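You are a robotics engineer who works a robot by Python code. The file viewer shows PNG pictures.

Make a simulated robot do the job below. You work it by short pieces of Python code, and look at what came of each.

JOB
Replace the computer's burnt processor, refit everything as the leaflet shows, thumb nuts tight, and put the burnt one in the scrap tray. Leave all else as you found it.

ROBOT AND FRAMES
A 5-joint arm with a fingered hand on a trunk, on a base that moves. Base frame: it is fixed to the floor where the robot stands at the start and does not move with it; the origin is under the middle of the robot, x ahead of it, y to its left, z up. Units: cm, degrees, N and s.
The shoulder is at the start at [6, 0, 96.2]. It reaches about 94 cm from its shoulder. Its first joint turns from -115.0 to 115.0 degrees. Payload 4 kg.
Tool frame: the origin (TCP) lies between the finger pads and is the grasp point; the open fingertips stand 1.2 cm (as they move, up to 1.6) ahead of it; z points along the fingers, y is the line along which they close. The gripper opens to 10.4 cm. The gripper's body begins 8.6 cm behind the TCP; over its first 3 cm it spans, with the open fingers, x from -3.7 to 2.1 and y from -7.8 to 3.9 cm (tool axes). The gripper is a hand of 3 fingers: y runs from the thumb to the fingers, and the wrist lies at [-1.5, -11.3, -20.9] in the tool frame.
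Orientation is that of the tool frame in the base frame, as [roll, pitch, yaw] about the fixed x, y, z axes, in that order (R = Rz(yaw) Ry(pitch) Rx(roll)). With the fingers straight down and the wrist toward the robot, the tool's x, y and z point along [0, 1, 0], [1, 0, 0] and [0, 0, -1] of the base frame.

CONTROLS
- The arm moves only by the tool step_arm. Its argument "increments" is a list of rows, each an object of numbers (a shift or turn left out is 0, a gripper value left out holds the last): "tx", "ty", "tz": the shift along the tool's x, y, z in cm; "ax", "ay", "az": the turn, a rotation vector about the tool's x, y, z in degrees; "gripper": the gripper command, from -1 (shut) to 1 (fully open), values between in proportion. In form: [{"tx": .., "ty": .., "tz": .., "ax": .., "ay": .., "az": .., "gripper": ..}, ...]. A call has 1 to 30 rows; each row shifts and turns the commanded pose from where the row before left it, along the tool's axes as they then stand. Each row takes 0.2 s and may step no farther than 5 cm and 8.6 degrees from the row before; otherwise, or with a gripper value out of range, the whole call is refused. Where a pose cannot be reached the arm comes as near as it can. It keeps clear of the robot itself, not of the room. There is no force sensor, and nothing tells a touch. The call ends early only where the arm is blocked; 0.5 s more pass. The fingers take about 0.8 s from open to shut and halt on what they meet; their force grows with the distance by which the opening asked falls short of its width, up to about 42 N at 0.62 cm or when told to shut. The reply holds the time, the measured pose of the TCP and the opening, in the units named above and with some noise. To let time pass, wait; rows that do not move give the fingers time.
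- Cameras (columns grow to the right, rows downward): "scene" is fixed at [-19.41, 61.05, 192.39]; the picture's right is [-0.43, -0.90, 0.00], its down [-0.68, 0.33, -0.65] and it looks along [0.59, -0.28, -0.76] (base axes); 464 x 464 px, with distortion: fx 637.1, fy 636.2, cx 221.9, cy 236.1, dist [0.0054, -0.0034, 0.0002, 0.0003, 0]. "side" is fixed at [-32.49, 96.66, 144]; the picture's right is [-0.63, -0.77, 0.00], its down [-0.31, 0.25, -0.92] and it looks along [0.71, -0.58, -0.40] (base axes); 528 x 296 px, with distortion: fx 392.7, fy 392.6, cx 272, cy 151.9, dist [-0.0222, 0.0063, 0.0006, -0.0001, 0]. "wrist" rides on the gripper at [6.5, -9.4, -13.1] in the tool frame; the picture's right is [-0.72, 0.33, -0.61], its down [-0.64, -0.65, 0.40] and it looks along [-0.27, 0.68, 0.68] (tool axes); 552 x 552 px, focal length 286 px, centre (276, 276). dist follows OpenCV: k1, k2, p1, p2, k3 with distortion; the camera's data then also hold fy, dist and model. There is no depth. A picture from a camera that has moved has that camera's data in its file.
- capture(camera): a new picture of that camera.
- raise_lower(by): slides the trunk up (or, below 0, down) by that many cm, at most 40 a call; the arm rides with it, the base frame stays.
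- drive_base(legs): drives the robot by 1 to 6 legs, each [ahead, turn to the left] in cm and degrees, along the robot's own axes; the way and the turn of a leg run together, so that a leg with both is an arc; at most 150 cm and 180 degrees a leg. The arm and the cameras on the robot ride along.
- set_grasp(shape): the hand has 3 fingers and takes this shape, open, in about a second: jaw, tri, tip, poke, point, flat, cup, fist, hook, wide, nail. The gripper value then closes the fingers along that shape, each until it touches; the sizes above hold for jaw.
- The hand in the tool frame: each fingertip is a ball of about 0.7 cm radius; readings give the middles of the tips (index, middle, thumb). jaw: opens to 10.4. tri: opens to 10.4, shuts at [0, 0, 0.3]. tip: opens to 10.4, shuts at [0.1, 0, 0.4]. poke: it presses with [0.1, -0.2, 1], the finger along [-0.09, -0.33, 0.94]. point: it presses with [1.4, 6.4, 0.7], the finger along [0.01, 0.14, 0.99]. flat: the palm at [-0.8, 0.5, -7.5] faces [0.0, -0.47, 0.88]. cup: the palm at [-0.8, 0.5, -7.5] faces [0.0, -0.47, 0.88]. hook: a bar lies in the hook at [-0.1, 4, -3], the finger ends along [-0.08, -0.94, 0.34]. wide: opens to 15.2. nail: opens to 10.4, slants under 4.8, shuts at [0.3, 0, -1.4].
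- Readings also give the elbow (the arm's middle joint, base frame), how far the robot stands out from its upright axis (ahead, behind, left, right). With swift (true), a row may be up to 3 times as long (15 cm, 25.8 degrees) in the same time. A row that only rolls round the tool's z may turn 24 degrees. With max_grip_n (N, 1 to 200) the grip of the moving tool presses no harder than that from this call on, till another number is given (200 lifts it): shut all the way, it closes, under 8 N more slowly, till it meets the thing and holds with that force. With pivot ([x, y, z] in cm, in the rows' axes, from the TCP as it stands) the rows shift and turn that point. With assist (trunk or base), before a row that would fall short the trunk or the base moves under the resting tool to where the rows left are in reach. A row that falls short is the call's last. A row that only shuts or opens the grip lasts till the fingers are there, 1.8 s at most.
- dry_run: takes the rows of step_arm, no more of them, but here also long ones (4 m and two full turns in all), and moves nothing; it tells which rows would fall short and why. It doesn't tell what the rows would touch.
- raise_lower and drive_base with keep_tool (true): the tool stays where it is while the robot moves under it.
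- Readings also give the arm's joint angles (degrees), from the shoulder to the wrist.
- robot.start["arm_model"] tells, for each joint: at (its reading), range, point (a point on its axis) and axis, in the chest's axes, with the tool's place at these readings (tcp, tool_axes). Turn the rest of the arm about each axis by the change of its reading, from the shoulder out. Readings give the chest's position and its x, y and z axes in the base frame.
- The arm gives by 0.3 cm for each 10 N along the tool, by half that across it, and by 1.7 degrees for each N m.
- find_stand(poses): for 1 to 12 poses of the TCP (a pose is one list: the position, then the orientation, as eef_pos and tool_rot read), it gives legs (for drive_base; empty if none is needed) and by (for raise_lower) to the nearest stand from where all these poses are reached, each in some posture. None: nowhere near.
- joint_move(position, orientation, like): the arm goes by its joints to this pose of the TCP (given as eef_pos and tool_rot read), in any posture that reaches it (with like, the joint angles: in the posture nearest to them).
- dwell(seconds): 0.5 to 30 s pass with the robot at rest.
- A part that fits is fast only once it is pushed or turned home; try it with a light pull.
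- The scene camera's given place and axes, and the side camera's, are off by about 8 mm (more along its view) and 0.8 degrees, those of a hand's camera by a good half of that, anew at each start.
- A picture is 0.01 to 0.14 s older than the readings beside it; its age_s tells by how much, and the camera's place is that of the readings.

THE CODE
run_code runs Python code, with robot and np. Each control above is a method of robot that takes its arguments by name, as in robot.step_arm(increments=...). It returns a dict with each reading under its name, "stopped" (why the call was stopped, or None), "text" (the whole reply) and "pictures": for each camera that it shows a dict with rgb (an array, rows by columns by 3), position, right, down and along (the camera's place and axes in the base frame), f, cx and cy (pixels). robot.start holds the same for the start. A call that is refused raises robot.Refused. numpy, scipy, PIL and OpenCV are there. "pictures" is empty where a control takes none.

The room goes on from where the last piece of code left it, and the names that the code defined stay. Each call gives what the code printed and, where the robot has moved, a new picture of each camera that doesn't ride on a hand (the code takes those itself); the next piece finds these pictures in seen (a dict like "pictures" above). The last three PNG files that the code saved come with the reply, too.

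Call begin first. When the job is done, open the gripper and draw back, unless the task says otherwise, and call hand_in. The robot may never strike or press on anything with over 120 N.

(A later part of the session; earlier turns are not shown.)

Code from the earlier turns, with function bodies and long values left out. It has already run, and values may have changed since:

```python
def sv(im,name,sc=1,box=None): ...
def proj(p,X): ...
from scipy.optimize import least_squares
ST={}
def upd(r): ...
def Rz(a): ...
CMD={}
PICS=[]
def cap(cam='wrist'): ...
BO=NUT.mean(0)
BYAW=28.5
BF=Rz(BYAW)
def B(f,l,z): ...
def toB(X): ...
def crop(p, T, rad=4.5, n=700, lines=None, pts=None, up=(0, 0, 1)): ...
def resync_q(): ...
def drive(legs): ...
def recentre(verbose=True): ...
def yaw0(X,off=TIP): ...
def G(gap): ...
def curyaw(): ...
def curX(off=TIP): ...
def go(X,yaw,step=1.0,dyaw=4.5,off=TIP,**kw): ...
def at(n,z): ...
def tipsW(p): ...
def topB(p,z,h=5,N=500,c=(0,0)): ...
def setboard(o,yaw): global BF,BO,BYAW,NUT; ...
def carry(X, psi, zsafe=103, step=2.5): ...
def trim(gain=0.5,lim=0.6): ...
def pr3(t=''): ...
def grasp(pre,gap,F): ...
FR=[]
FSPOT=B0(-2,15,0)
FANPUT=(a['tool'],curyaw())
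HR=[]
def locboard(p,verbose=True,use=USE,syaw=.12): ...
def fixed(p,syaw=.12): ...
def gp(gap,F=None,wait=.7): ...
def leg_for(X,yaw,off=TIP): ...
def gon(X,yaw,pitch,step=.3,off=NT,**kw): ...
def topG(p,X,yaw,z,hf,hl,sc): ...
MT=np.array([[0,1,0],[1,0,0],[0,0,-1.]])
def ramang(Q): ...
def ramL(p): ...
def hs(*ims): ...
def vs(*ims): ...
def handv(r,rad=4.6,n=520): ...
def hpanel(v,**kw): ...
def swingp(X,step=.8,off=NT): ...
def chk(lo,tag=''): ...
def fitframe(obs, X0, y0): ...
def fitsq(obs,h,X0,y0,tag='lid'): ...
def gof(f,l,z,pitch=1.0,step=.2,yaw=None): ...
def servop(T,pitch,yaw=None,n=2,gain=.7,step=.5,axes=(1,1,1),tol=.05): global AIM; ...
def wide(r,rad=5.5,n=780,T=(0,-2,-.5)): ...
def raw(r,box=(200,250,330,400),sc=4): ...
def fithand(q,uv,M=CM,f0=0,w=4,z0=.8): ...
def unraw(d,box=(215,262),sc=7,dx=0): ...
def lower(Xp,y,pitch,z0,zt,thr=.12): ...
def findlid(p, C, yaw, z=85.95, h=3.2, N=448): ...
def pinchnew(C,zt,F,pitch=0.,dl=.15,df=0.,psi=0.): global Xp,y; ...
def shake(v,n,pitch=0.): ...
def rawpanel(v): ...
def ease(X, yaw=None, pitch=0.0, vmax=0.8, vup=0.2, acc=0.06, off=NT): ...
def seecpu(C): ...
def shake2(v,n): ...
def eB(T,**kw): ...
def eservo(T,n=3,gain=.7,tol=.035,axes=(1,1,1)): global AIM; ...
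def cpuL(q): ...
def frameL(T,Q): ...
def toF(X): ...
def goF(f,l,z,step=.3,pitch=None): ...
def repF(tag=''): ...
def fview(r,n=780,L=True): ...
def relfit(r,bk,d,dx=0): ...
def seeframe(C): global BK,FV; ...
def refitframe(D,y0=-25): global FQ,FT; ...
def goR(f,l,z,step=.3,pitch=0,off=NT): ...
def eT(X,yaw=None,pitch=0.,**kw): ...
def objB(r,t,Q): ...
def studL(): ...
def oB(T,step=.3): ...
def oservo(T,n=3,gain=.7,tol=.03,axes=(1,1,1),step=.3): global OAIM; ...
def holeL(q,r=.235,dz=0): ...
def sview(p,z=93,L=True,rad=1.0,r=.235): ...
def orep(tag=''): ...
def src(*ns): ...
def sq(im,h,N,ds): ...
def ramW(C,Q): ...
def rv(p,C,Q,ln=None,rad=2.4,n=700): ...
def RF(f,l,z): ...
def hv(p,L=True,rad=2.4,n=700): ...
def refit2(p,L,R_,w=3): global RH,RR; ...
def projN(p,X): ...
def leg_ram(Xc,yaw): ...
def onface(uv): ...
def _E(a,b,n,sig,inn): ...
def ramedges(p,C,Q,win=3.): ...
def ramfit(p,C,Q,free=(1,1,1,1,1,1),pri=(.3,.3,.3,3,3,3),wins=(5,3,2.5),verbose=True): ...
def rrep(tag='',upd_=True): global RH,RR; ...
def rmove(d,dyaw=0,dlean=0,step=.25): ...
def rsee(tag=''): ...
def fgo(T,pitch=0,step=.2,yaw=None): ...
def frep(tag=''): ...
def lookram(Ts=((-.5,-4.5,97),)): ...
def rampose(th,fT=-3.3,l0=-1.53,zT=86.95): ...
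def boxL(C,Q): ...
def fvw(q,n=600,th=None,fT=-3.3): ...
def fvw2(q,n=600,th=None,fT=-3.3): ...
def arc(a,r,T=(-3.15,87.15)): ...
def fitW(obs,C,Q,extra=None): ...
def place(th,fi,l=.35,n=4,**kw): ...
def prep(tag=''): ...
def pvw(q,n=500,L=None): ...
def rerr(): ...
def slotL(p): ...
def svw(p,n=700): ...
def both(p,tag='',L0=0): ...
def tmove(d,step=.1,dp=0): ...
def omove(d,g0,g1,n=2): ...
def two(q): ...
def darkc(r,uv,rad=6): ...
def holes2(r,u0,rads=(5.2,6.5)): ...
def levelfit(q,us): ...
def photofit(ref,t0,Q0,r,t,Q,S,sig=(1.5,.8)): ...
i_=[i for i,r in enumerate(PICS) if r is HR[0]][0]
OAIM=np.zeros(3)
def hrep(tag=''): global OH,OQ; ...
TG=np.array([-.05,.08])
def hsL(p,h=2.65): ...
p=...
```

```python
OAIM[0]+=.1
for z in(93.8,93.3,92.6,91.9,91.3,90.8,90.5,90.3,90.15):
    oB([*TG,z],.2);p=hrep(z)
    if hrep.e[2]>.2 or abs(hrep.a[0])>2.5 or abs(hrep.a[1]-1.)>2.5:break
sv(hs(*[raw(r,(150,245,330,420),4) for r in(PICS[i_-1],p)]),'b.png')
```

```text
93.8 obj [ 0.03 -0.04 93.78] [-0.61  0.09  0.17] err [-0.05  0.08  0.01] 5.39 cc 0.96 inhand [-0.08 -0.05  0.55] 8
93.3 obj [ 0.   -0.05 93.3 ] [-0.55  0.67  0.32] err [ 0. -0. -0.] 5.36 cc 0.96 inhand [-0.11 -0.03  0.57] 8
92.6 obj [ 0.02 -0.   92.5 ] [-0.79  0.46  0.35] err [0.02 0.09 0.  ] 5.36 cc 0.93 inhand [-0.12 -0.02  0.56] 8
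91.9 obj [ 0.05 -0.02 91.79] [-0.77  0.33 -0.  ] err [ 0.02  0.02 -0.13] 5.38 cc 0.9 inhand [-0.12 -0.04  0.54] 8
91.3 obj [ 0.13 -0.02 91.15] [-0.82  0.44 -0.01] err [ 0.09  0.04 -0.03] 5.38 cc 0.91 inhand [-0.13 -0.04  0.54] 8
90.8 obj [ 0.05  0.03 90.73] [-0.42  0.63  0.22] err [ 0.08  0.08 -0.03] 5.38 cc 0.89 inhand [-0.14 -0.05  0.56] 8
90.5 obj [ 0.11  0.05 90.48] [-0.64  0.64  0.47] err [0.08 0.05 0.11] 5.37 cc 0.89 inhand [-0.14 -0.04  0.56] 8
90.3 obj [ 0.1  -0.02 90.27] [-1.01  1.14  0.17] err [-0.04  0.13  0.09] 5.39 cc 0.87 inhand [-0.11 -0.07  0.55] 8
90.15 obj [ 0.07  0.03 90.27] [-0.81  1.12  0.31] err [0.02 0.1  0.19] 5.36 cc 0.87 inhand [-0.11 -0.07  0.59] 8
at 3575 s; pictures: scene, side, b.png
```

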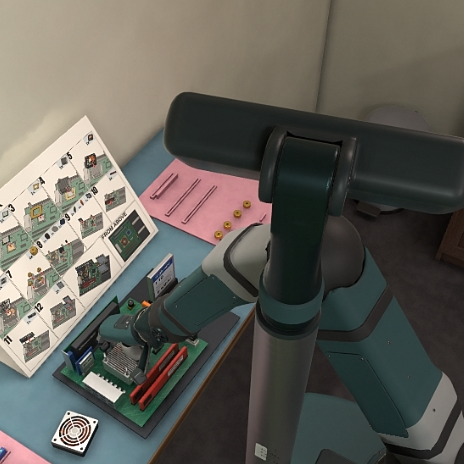

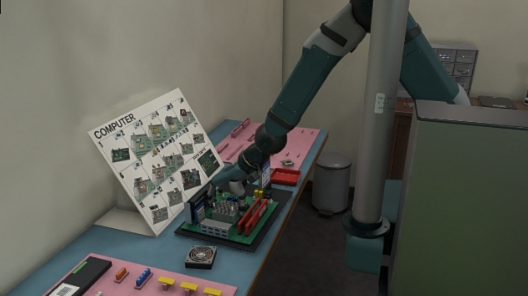

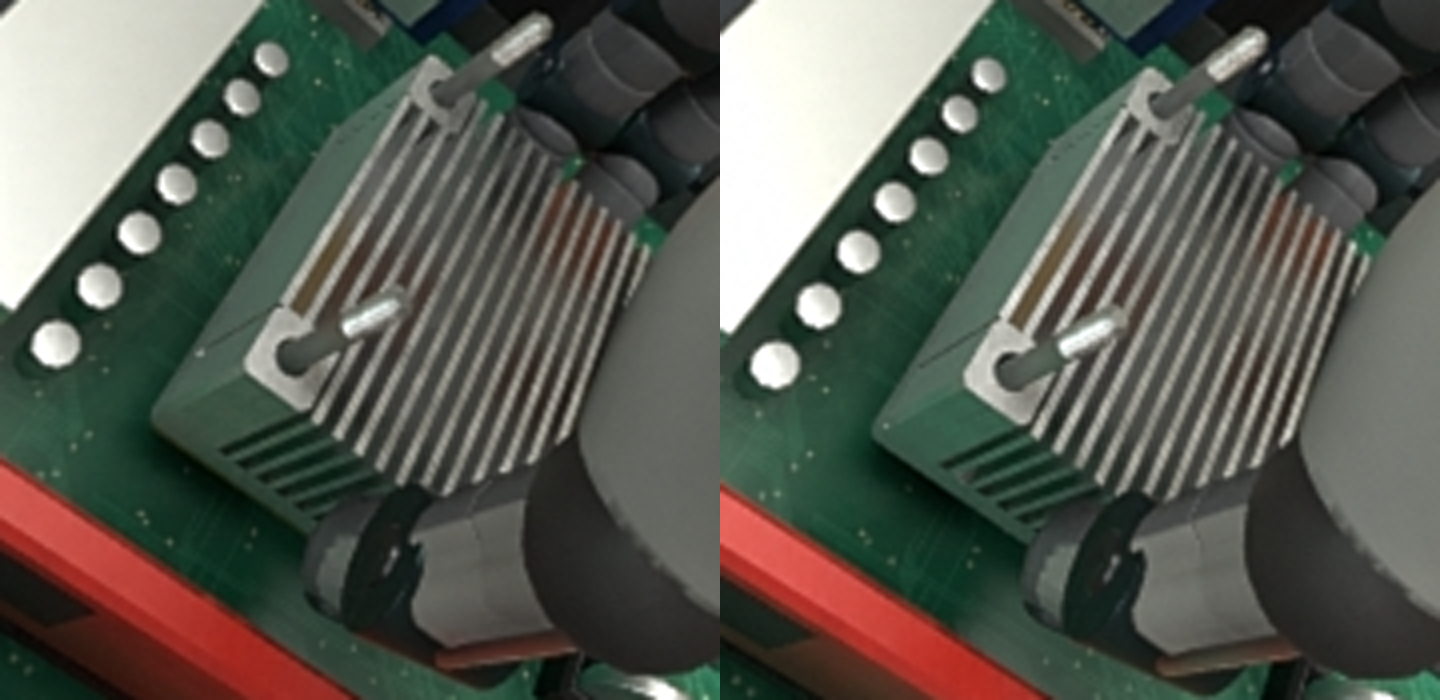

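```python
oB([*TG,90.25],.1)
upd(robot.step_arm(increments=[{'gripper':G(g)} for g in(6.1,6.5,6.9)]+[{},{}]));upd(robot.dwell(seconds=.5));a=cap()
go(B(0,0,92),BYAW,step=.5);go(B(0,0,95),BYAW,step=1);upd(robot.dwell(seconds=.5));b=cap()
go(B(-2.5,-5,99),yaw0(B(-2.5,-5,99)),step=1.5);upd(robot.dwell(seconds=.5));c=cap()
HSDONE=[a,b,c]
print([toB(PICS[k]['tool'][0]).round(1) for k in range(i_-8,i_)])
def fixed_old(r):
    # old pictures: use the board frame of that time
    global BO,BYAW,BF
    o,y=BO.copy(),BYAW;setboard([41.10,50.91],29.07);q=fixed(r);Rr=Rz(y-29.07);o0=BO.copy();setboard(o,y)
    q['position']=o+Rr@(q['position']-o0)
    for k in('right','down','along'):q[k]=Rr@q[k]
    P,R=q['tool'];q['tool']=(o+Rr@(P-o0),Rr@R);return q
sv(vs(hs(topB(fixed_old(PICS[i_-5]),90.3,4,500),topB(fixed(b),90.3,4,500)),hs(topB(fixed_old(PICS[i_-6]),90.3,4,500),topB(fixed(c),90.3,4,500))),'a.png')
gp(7.3,8)
carry(at(FSPOT,92),0,zsafe=99);a,dp=trim(.7,1.2);print(dp,yaw0(FSPOT),FANPUT[1])
go(at(FSPOT,90),yaw0(FSPOT),step=1);upd(robot.dwell(seconds=.5));b=cap()
sv(hs(topG(b,FSPOT,FANPUT[1],86.7,4,4,85),crop(b,at(FSPOT,86.3),5,680)),'b.png')
```

```text
[array([-0.3, 14.9, 90.4]), array([-2.1, -5. , 99.6]), array([-2.1, -5. , 99.6]), array([ 0.3, -0.1, 95.3]), array([ 0.3,  0.2, 92.4]), array([ 0.4,  0.1, 90.7]), array([ 0.4,  0. , 89.7]), array([ 0.4,  0. , 89.7])]
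[-0.12 -0.1  -0.  ] 46.433305337624084 45.32879480941064
at 3588 s; pictures: scene, side, a.png, b.png
```

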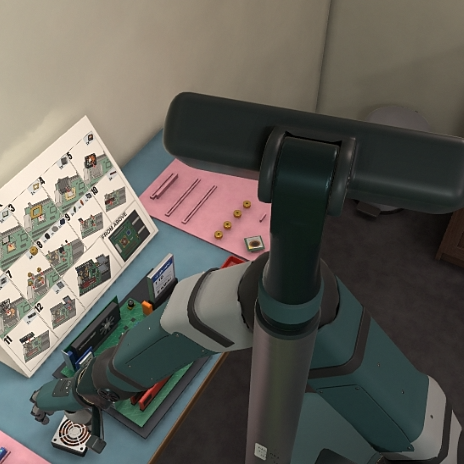

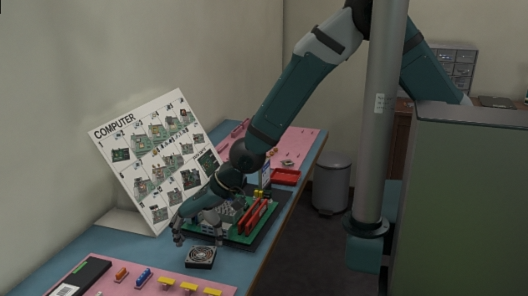

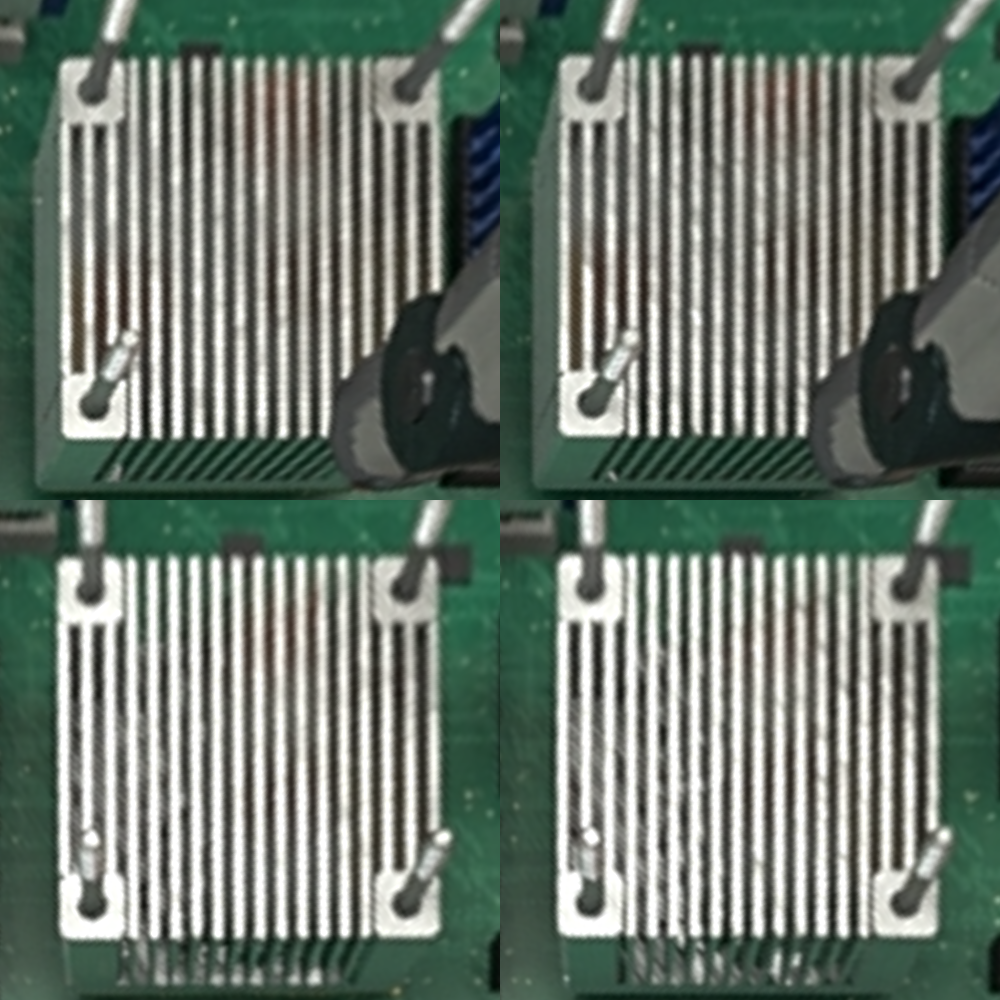

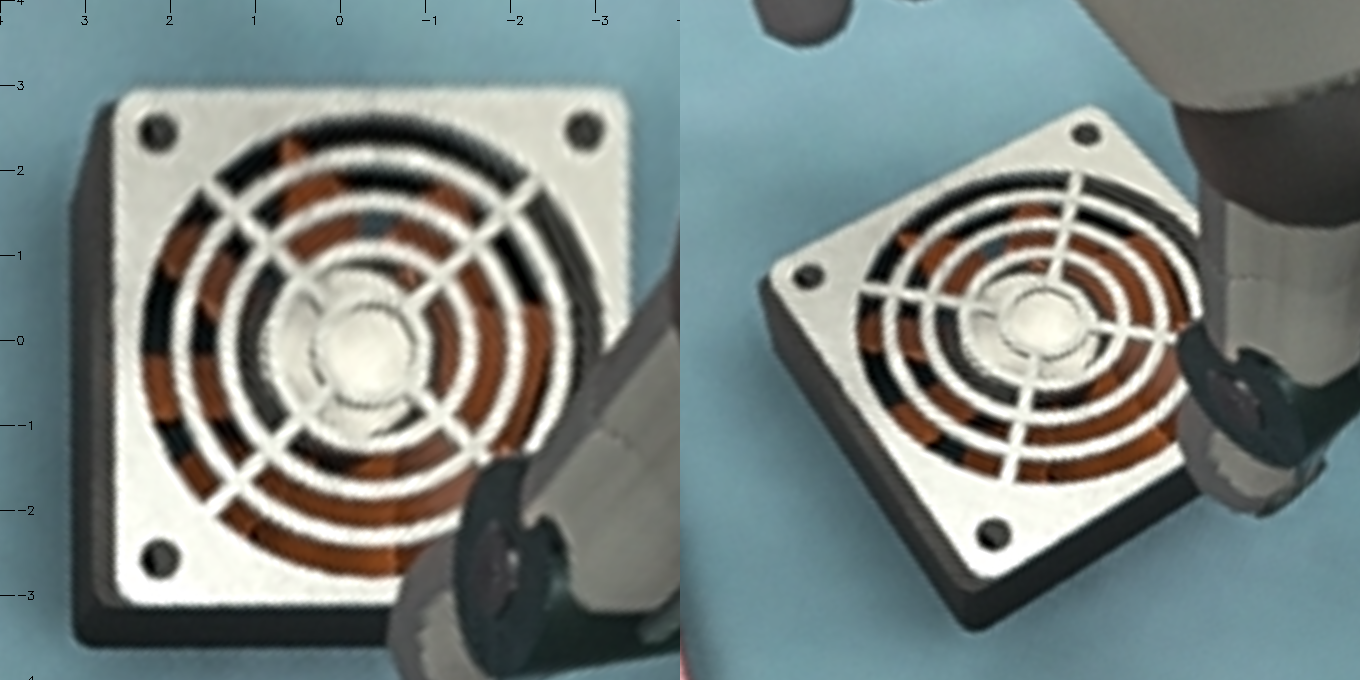

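```python
yF=FANPUT[1]
X=at(FSPOT+Rz(yF)@[4,-6,0],97);go(at(curX(),97),curyaw(),step=1.2);go(X,yaw0(X),step=1.2);upd(robot.set_grasp(shape='tip'));gp(2.2,8);pr3();c=cap();FANV=[a,b,c]
sv(hs(topG(c,FSPOT+Rz(yF)@[0,-3,0],yF,86.7,6,7,55),topG(c,FSPOT+Rz(yF)@[0,-3,0],yF,85.6,6,7,55)),'a.png');sv(c['rgb'],'b.png',1.6);print(Rz(-yF)@(c['position']-FSPOT))
```

```text
2.02 2.3 [[0.0, 1.76, 0.4], [-0.9, -0.35, -4.73], [0.03, -1.94, 0.31]] 3595.7
[ -4.48   1.05 110.46]
at 3596 s; pictures: scene, side, a.png, b.png
```

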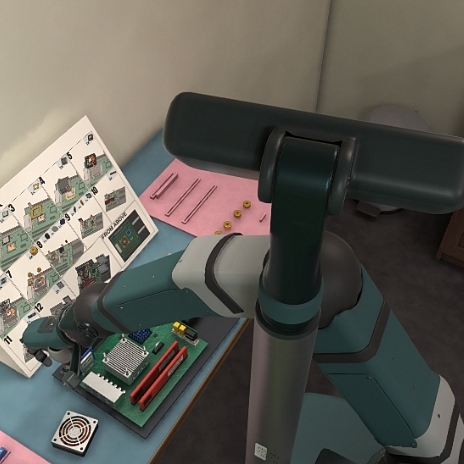

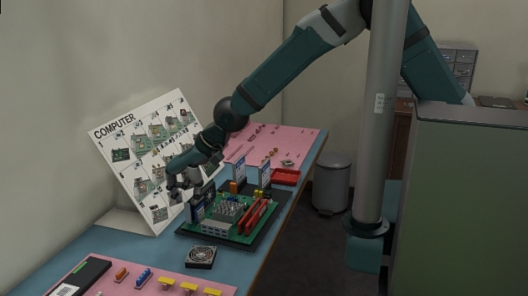

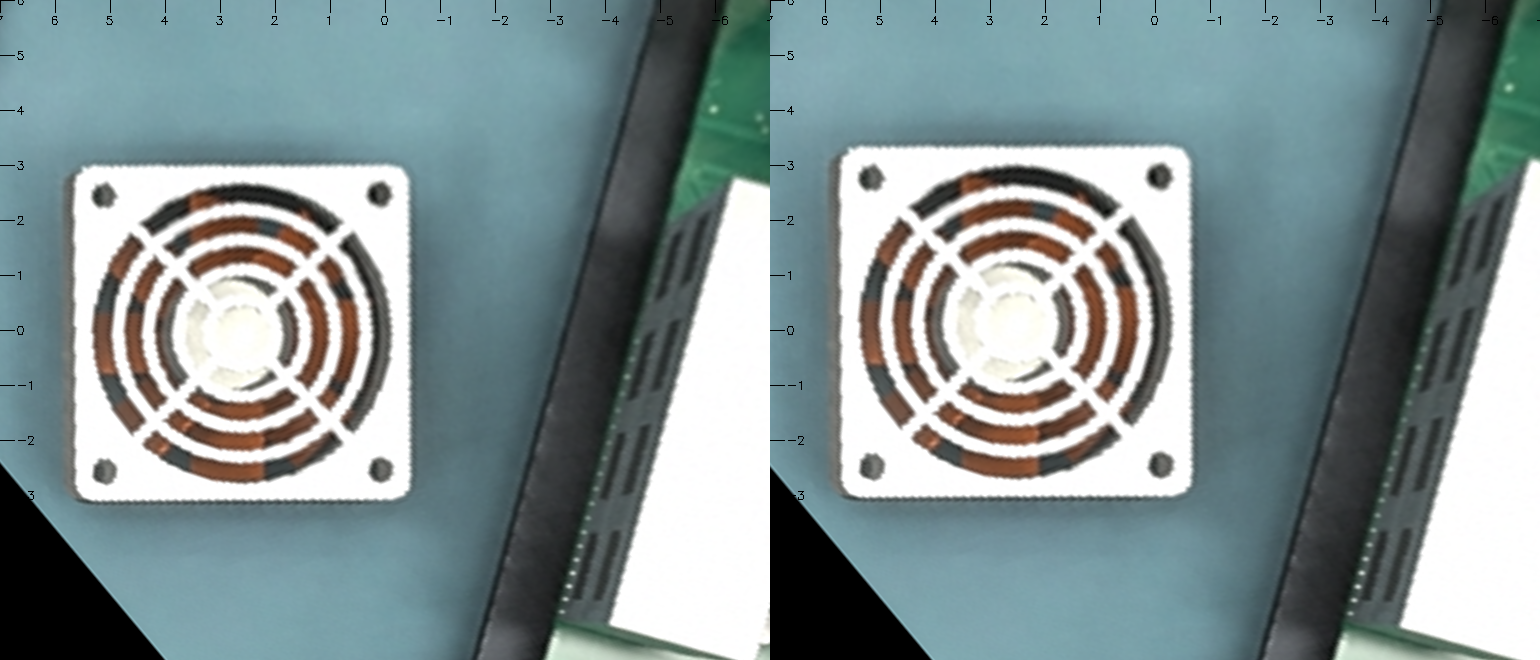

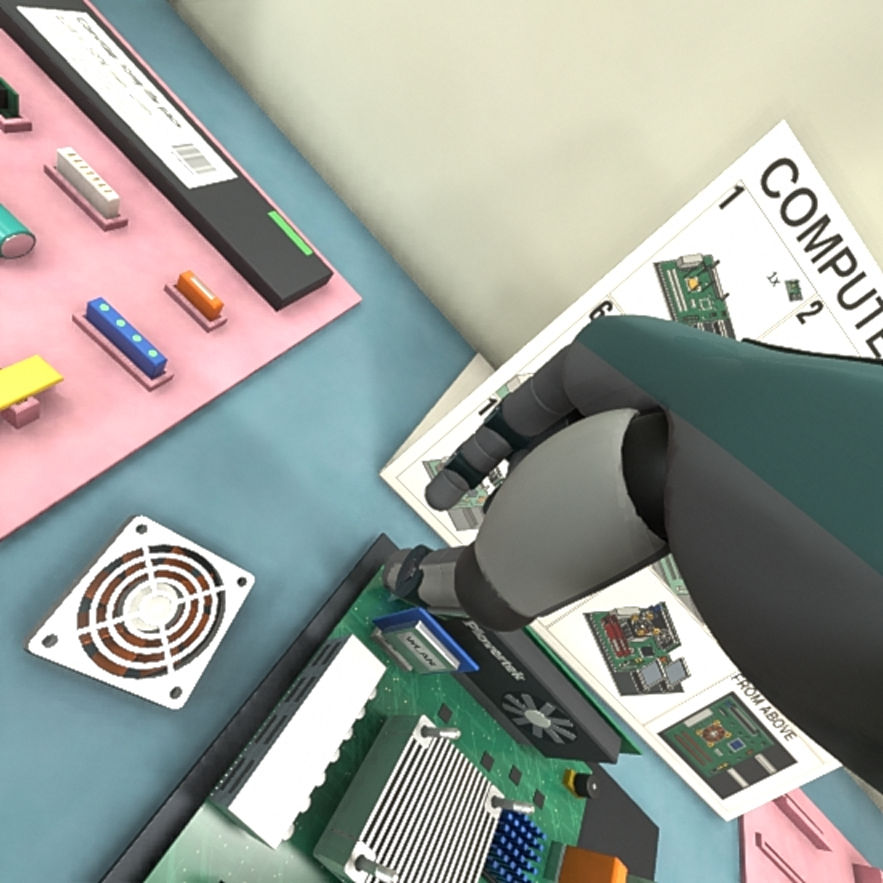

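```python
def FFn(f,l,z): return at(FSPOT,z)+Rz(yF)@[f,l,0]
def rel(p): return np.round([np.r_[(Rz(-yF)@(t-FSPOT))[:2],t[2]] for t in tipsW(p)[::2]],2).tolist()
X=FFn(0,-4.6,93);go(at(X,97),yF,step=1.2);go(X,yF,step=1);trim(.6,1);go(FFn(0,-4.6,88),yF,step=.7);trim(.6,1);go(FFn(0,-4.6,86.65),yF,step=.35);upd(robot.dwell(seconds=.5));V=[cap()];print(rel(V[-1]))
for l in(-4.1,-3.85,-3.65):
    go(FFn(0,l,86.65),yF,step=.08);upd(robot.dwell(seconds=.5));V.append(cap());print(l,rel(V[-1]))
sv(vs(hs(*[topG(p,FSPOT,yF,86.7,4,5.2,65) for p in V[:2]]),hs(*[topG(p,FSPOT,yF,86.7,4,5.2,65) for p in V[2:]])),'a.png')
```

```text
[[1.8, -4.61, 86.55], [-1.9, -4.58, 86.65]]
-4.1 [[1.76, -4.14, 86.56], [-1.94, -4.12, 86.66]]
-3.85 [[1.72, -3.95, 86.53], [-1.98, -3.93, 86.63]]
-3.65 [[1.76, -3.63, 86.46], [-1.94, -3.62, 86.57]]
at 3607 s; pictures: scene, side, a.png
```

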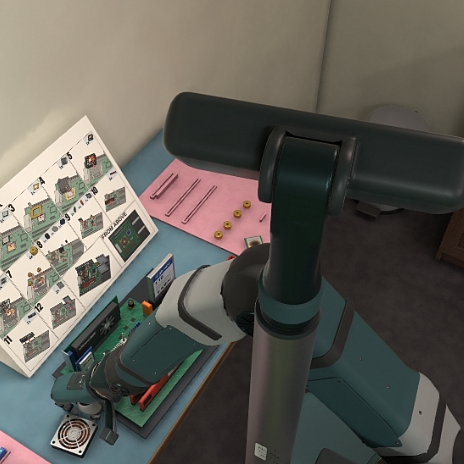

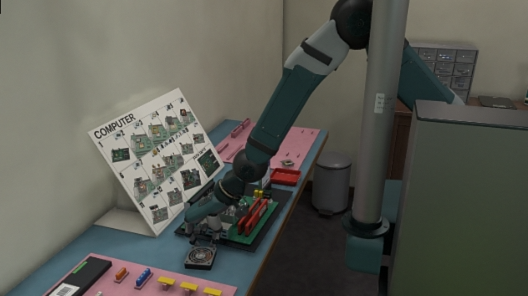

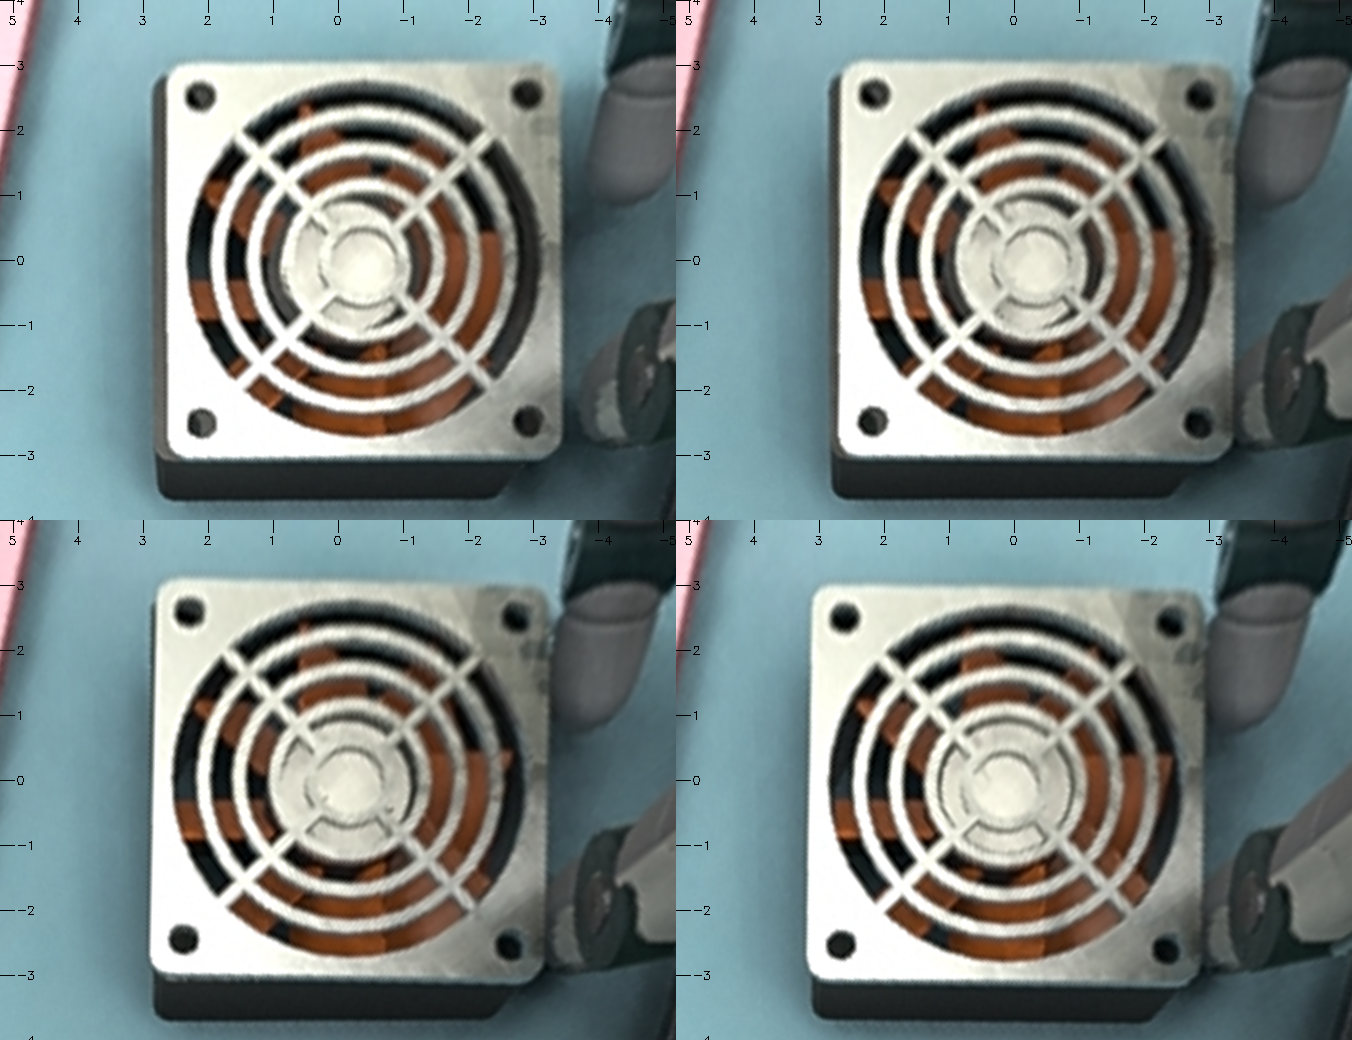

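```python
go(FFn(0,-4.3,86.8),yF,step=.15);go(FFn(0,-4.3,95),yF,step=1)
V=[]
for T in[(4,-6.5,95),(2,-2,93)]:
    X=FFn(*T);go(at(X,96),yaw0(X),step=1.2);go(X,yaw0(X),step=1);upd(robot.dwell(seconds=.5));V.append(cap());print(Rz(-yF)@(V[-1]['position']-FSPOT))
sv(hs(*[topG(p,FSPOT,yF,86.7,3.6,3.8,100) for p in V]),'a.png')
```

```text
[ -4.67   0.72 108.3 ]
[ -7.17   4.47 106.25]
at 3616 s; pictures: scene, side, a.png
```

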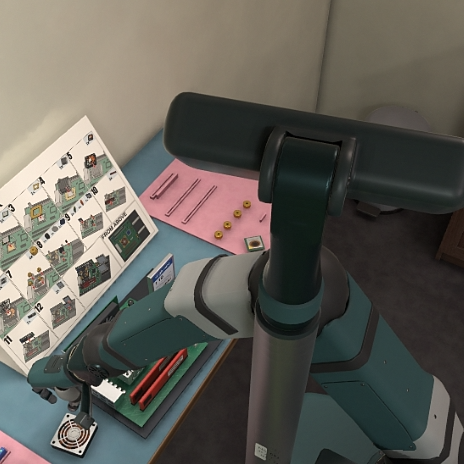

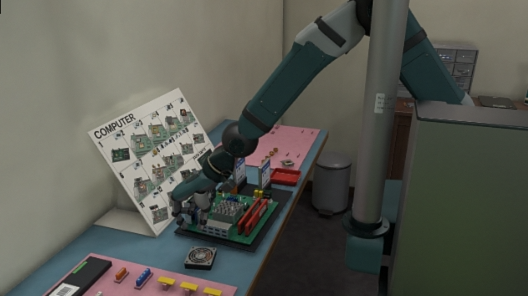

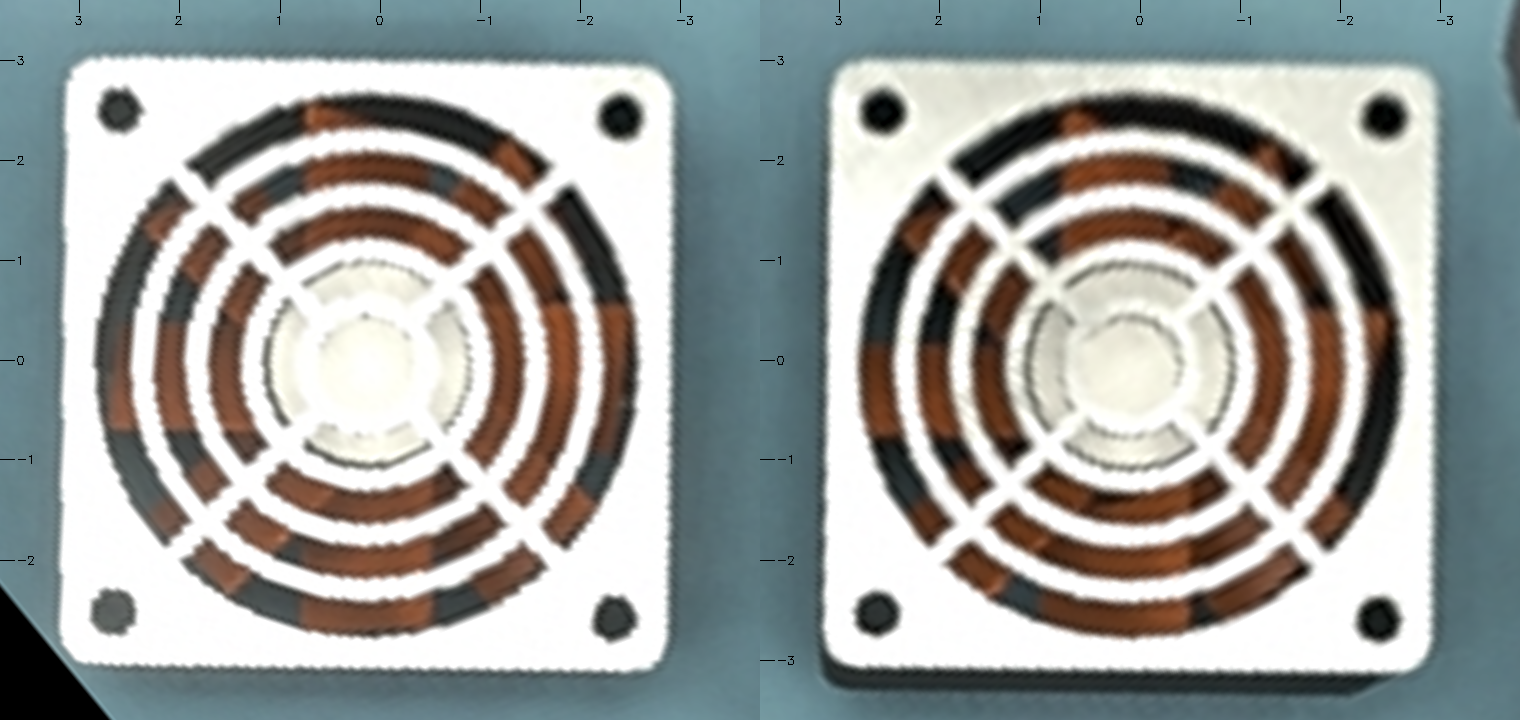

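```python
FC=FFn(-.05,.11,0);yF2=yF-.7
upd(robot.set_grasp(shape='jaw'));gp(7.3,8)
d_=leg_for(FC,yF2);print(d_);drive([[d_,0]]);resync_q();recentre()
go(at(FC,91),yaw0(FC),step=1);trim(.7,1);upd(robot.dwell(seconds=.5));a=cap();print(yaw0(FC))
def fanholes(r,C,yaw,z,ks=((1,1),(1,-1),(-1,1))):
    return [darkc(r,proj(r,at(C,z)+Rz(yaw)@[2.5*i,2.5*j,0]),6) for i,j in ks]
def fanfit(r,C,yaw,z,ks=((1,1),(1,-1),(-1,1))):
    us=fanholes(r,C,yaw,z,ks)
    o=least_squares(lambda v:np.concatenate([proj(r,v[:3]+Rz(v[3])@[2.5*i,2.5*j,0])-u for (i,j),u in zip(ks,us)]),np.r_[C[:2],z,yaw]);print('fan',Rz(-yaw)@(o.x[:3]-at(C,0)),o.x[3],np.round(o.fun,1));return o.x
v=fanfit(a,FC,yF2,86.7)
sv(topG(a,FC,yF2,86.7,3.6,3.8,100),'a.png')
```

```text
-1.385924146860112
stopped None chest [ -7.57  29.91 112.14] -55.59 shoulder B [-51.86  -0.07 112.14] err (array([ 0.15,  0.  , -0.19]), array([-0.02, -0.03,  0.08]))
recentre [ 0.08  0.04 -0.04] [-0.03 -0.02  0.02] 0.025
44.952050789352825
fan [-0.04  0.01 86.83] 44.71621422321745 [-0.  -0.2 -0.1  0.1  0.1  0. ]
at 3622 s; pictures: scene, side, a.png
```

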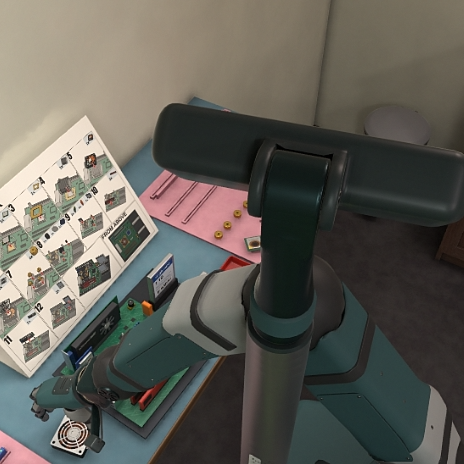

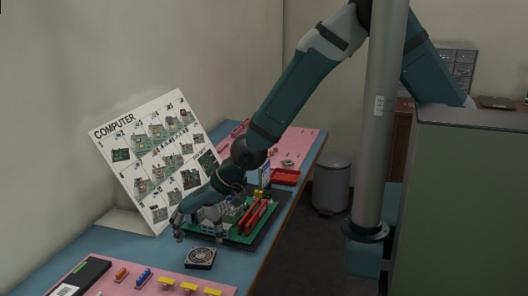

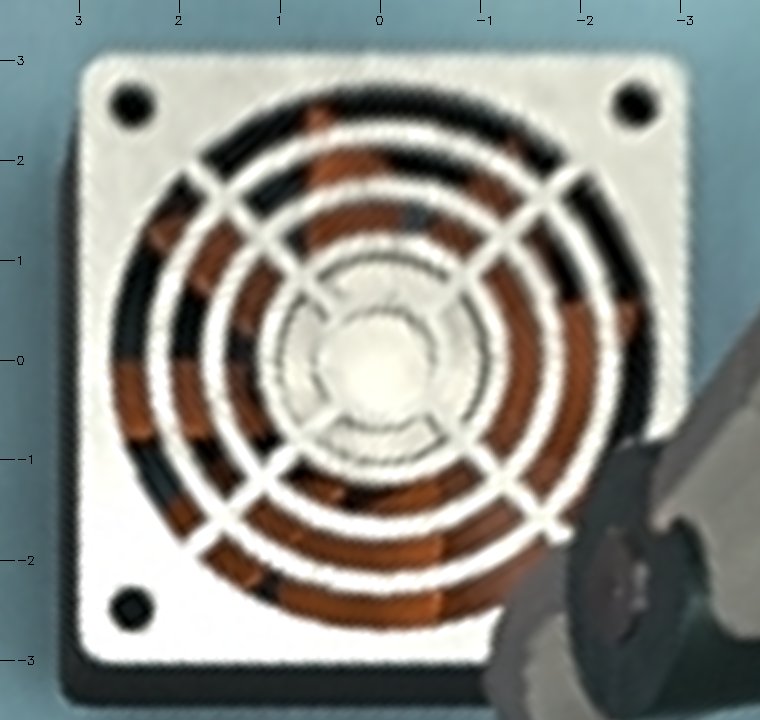

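```python
FC=at(v[:3],0);yF2=yaw0(FC)-.1
go(at(FC,88),yF2,step=.6);trim(.5);go(at(FC,86.4),yF2,step=.3);upd(robot.dwell(seconds=.5));a=cap();print([np.r_[(Rz(-yF2)@(t-FC))[:2],t[2]] for t in tipsW(a)])
grasp(6.45,5.3,8);b=cap();print([np.r_[(Rz(-yF2)@(t-FC))[:2],t[2]] for t in tipsW(b)])
eT(at(FC,87.8),yF2,vup=.2);upd(robot.dwell(seconds=2));c=cap();pr3();FG_=[a,b,c]
BOXF=(165,245,335,415)
sv(vs(hs(*[raw(p,BOXF,4) for p in(a,b)]),hs(*[raw(p,BOXF,4) for p in(c,FR[0])])),'a.png')
```

```text
[array([ 4.52,  0.52, 86.37]), array([ 4.54, -1.13, 86.4 ]), array([-4.29,  0.01, 86.49])]
pre 6.55 6.34 [[0.62, 3.91, 0.42], [-1.12, 3.9, 0.44], [0.06, -3.83, 0.33]] 3627.1
shut 5.48 5.68 [[0.5, 3.47, 0.33], [-1.02, 3.52, 0.39], [-0.02, -3.61, 0.3]] 3628.4
wait 5.48 5.68 [[0.5, 3.47, 0.33], [-1.02, 3.52, 0.39], [-0.02, -3.61, 0.3]] 3629.4
[array([ 3.57,  0.49, 86.42]), array([ 3.62, -1.03, 86.36]), array([-3.51, -0.04, 86.44])]
 5.48 5.68 [[0.5, 3.47, 0.33], [-1.02, 3.52, 0.39], [-0.02, -3.61, 0.3]] 3633.3
at 3633 s; pictures: scene, side, a.png
```

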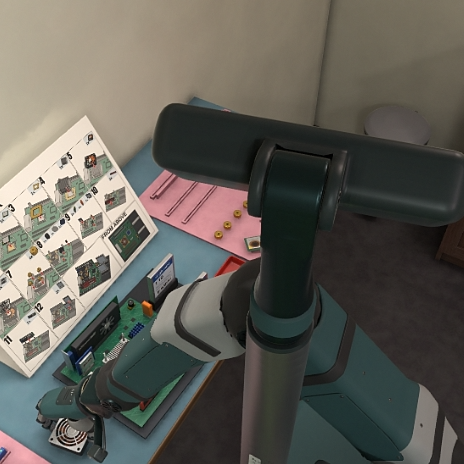

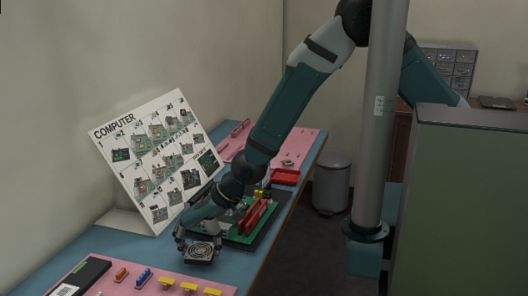

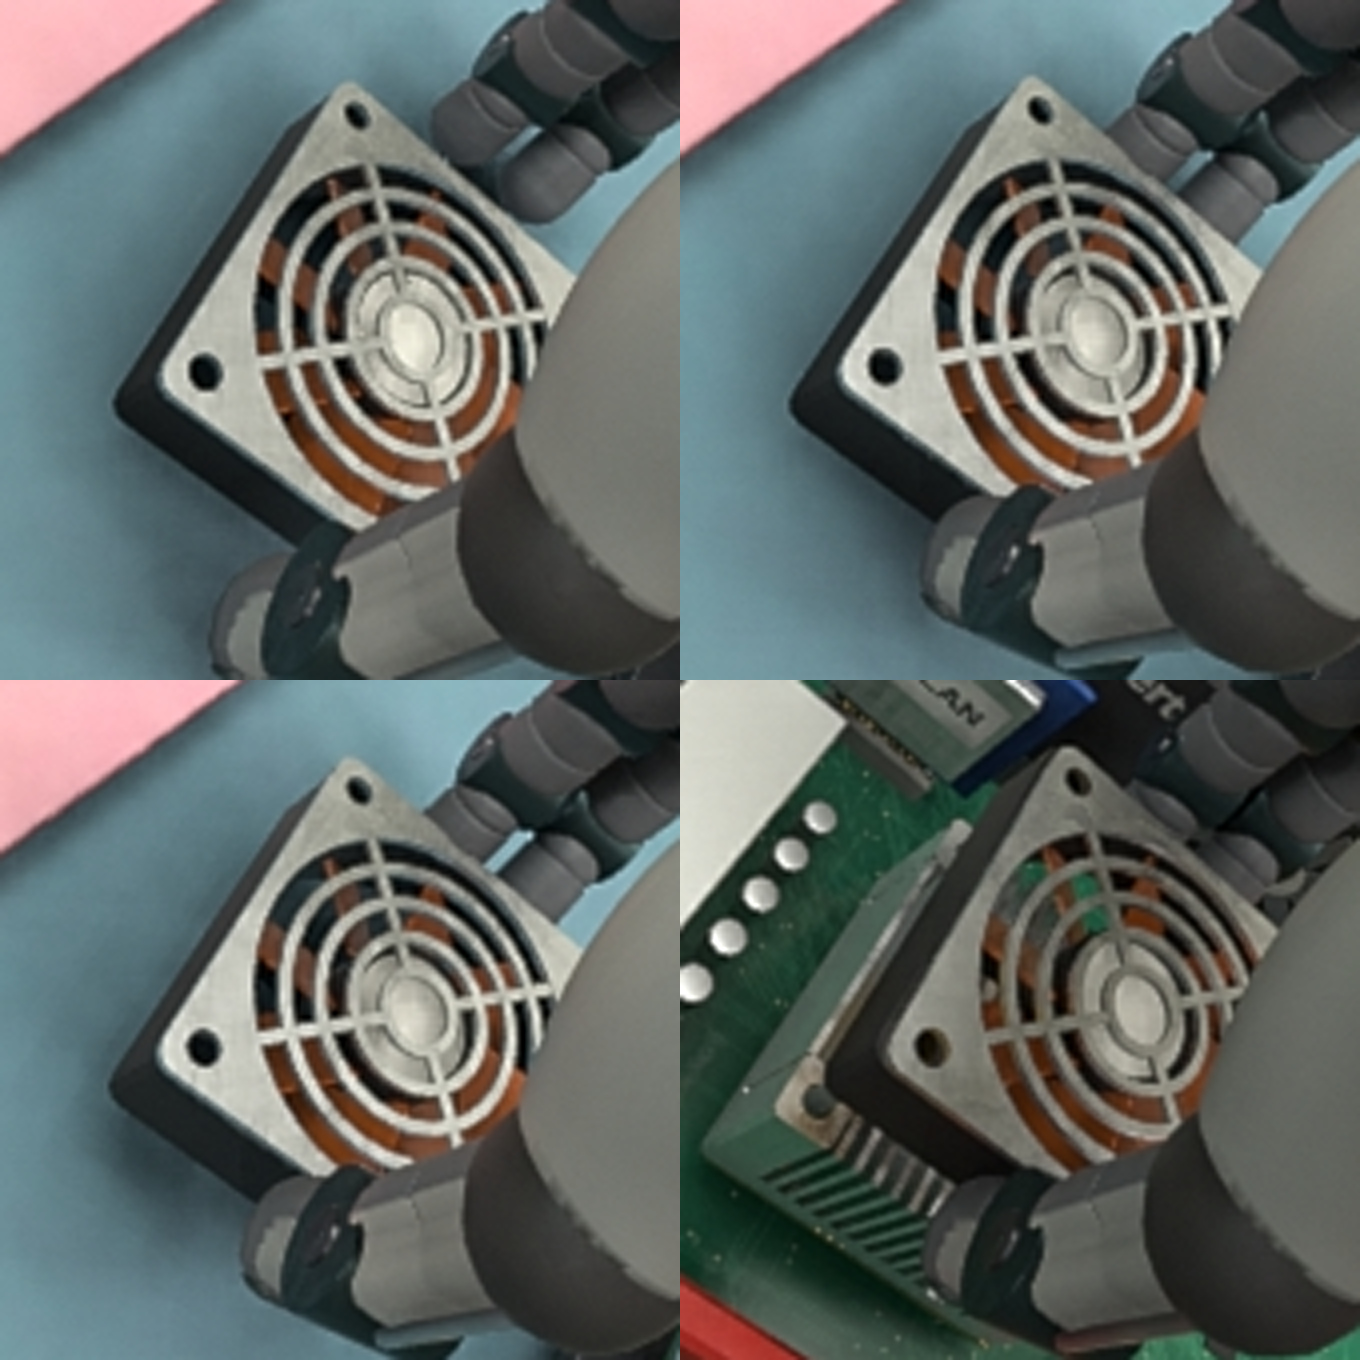

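```python
v=fanfit(a,FC,yF2,86.78,ks=((1,1),(-1,1)));P,R=a['tool'];FT0=R.T@(v[:3]-P);FQ0=R.T@Rz(v[3]);FREF0=a
g1_,g2_=np.meshgrid(np.arange(-3,3.01,.07),np.arange(-1.2,3.01,.07));m=(g2_>-.2-.35*g1_)&(np.maximum(abs(g1_),abs(g2_))<2.9);FSS=np.c_[g1_[m],g2_[m],0*g1_[m]]
OH,OQ=FT0,FQ0
for r in(b,c):
    OH,OQ=photofit(FREF0,FT0,FQ0,r,OH,OQ,FSS);print(MT.T@OH,ramang(MT.T@OQ),photofit.cc)
eT(at(FC,92),yF2,vup=.5)
carry(B(0,1.4,97),0,zsafe=97.5,step=1.0);pr3()
d_=leg_for(B(0,0,90),BYAW-ramang(MT.T@OQ)[2]);print(d_);drive([[d_,0]]);resync_q();recentre()
def hrep(tag=''):
    global OH,OQ
    p=cap();t,Q=photofit(FREF0,FT0,FQ0,p,OH,OQ,FSS,sig=(1.5,.8))
    if photofit.cc>.75: OH,OQ=t,Q
    X,a=objB(p,OH,OQ);hrep.X=X;hrep.a=a;hrep.e=(p['tool'][0]-CMD['p'])@BF;print(tag,'obj',X,a,'err',hrep.e,ST['finger_gap'],'cc',round(photofit.cc,2),'inhand',MT.T@OH,locboard(p,False)[1]);return p
OY=BYAW-ramang(MT.T@OQ)[2];OP=0;OAIM=np.zeros(3);TG=np.array([0.,0.])
oB([0,0,96],.4);trim(.6,1);p=hrep()
OAIM[:2]-=.7*(hrep.X[:2]-TG);OY-=.6*hrep.a[2];oB([*TG,95.3],.2);p=hrep()
sv(hs(*[raw(r,(150,245,335,430),3.8) for r in(FR[2],p)]),'b.png')
for r in FR: q=fixed_old(r);print(toB(q['tool'][0]),levelfit(q,holes2(r,[np.array([264.,270]),np.array([228.,336])])))
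print(levelfit(fixed(p),holes2(p,[np.array([254.,272]),np.array([216.,336.5])])))
```

```text
fan [ 0.01  0.02 86.79] 44.659180585039756 [-0.  0.  0.  0.]
[-0.01  0.05  0.07] [-1.11 -0.78 -0.41] 0.9418345349350878
[-0.02  0.06  0.1 ] [-1.06 -1.26 -0.32] 0.9373451739555014
 5.43 5.67 [[0.52, 3.44, 0.43], [-1.08, 3.44, 0.38], [-0.06, -3.63, 0.28]] 3640.7
1.7460292820196295
stopped None chest [ -6.57  28.62 112.21] -55.58 shoulder B [-51.62  -1.69 112.21] err (array([-0.01, -0.03, -0.15]), array([-0.03,  0.21,  0.03]))
recentre [ 0.05 -0.06 -0.1 ] [-0.01 -0.06 -0.04] 0.04
 obj [-0.08 -0.04 96.01] [-1.94  0.12  0.37] err [ 0.   -0.02  0.06] 5.43 cc 0.92 inhand [-0.03  0.02  0.15] 8
 obj [-0.01 -0.02 95.29] [-2.03  0.27  0.38] err [0.03 0.02 0.  ] 5.43 cc 0.92 inhand [-0.03  0.02  0.14] 8
[ 0.06  0.14 92.61] [-0.08 -0.01 93.56  0.11]
[ 0.04  0.12 93.35] [-0.1  -0.03 94.33  0.02]
[-0.02  0.08 93.94] [-0.15 -0.08 94.89  0.15]
[ 0.03  0.17 95.22] [-0.09  0.   96.16  0.17]
[-0.25  0.07 95.63 -0.26]
at 3645 s; pictures: scene, side, b.png
```

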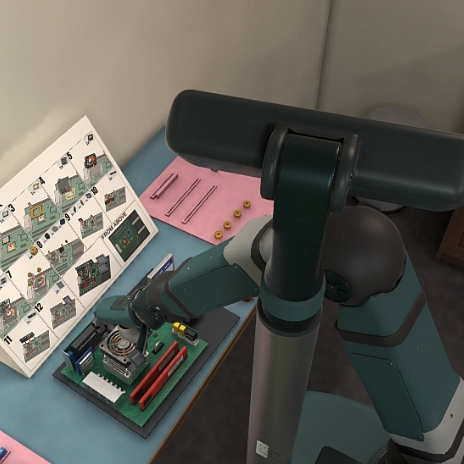

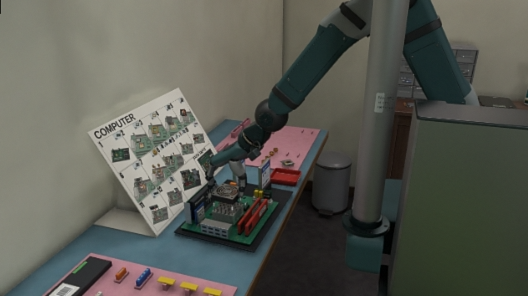

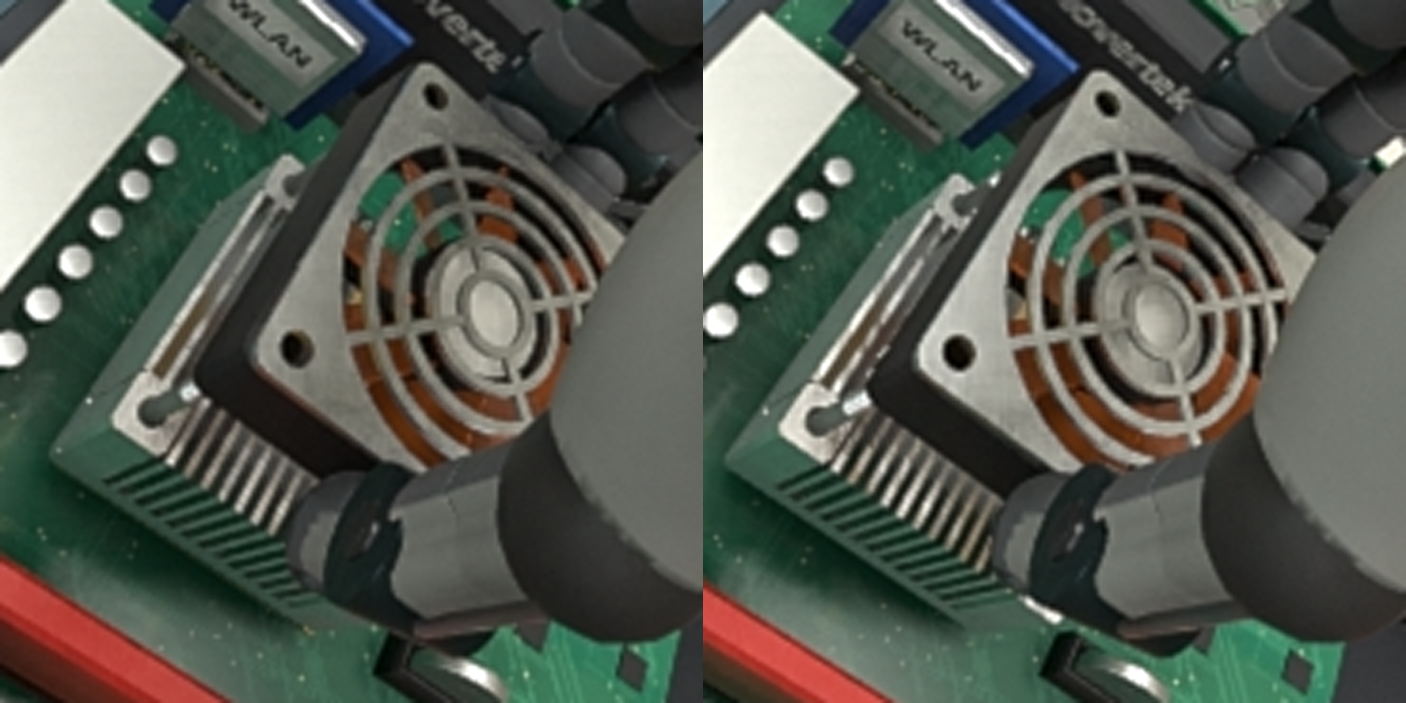

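```python
TG=np.array([.03,.03]);OH0=OH.copy()
def oB(T,step=.3): gon(B(*(np.array(T)+OAIM)),OY,OP,step=step,off=OH0)
OY-=.2
for z in(94.9,94.6,94.35,94.1,93.85,93.6):
    if z>94.4: OAIM[:2]-=.5*(hrep.X[:2]-TG)*(z<94.8)
    oB([*TG,z],.12);p=hrep(z)
    if hrep.e[2]>.2 or abs(hrep.a[0]+2)>2 or abs(hrep.a[1])>2.5:break
sv(hs(*[raw(r,(150,245,335,430),3.8) for r in(FR[0],p)]),'b.png')
```

```text
94.9 obj [ 0.03  0.06 94.72] [-2.39  0.73 -0.05] err [-0.04  0.09 -0.16] 5.43 cc 0.92 inhand [-0.04  0.02  0.15] 8
94.6 obj [ 0.09  0.05 94.42] [-2.52  0.95  0.15] err [ 0.08 -0.02 -0.04] 5.44 cc 0.92 inhand [-0.03  0.01  0.13] 8
94.35 obj [ 0.01  0.05 94.23] [-2.63  1.55  0.9 ] err [-0.05  0.04  0.04] 5.44 cc 0.92 inhand [-0.02 -0.02  0.12] 8
94.1 obj [ 0.04  0.04 94.02] [-2.53  1.85  0.85] err [-0.03  0.05 -0.02] 5.44 cc 0.91 inhand [-0.02 -0.02  0.12] 8
93.85 obj [ 0.12  0.04 93.69] [-2.67  2.    0.85] err [0.07 0.09 0.04] 5.44 cc 0.91 inhand [-0.01 -0.02  0.1 ] 8
93.6 obj [ 0.07  0.02 93.52] [-2.52  1.85 -0.01] err [-0.02  0.09  0.01] 5.42 cc 0.92 inhand [-0.03  0.03  0.14] 8
at 3650 s; pictures: scene, side, b.png
```

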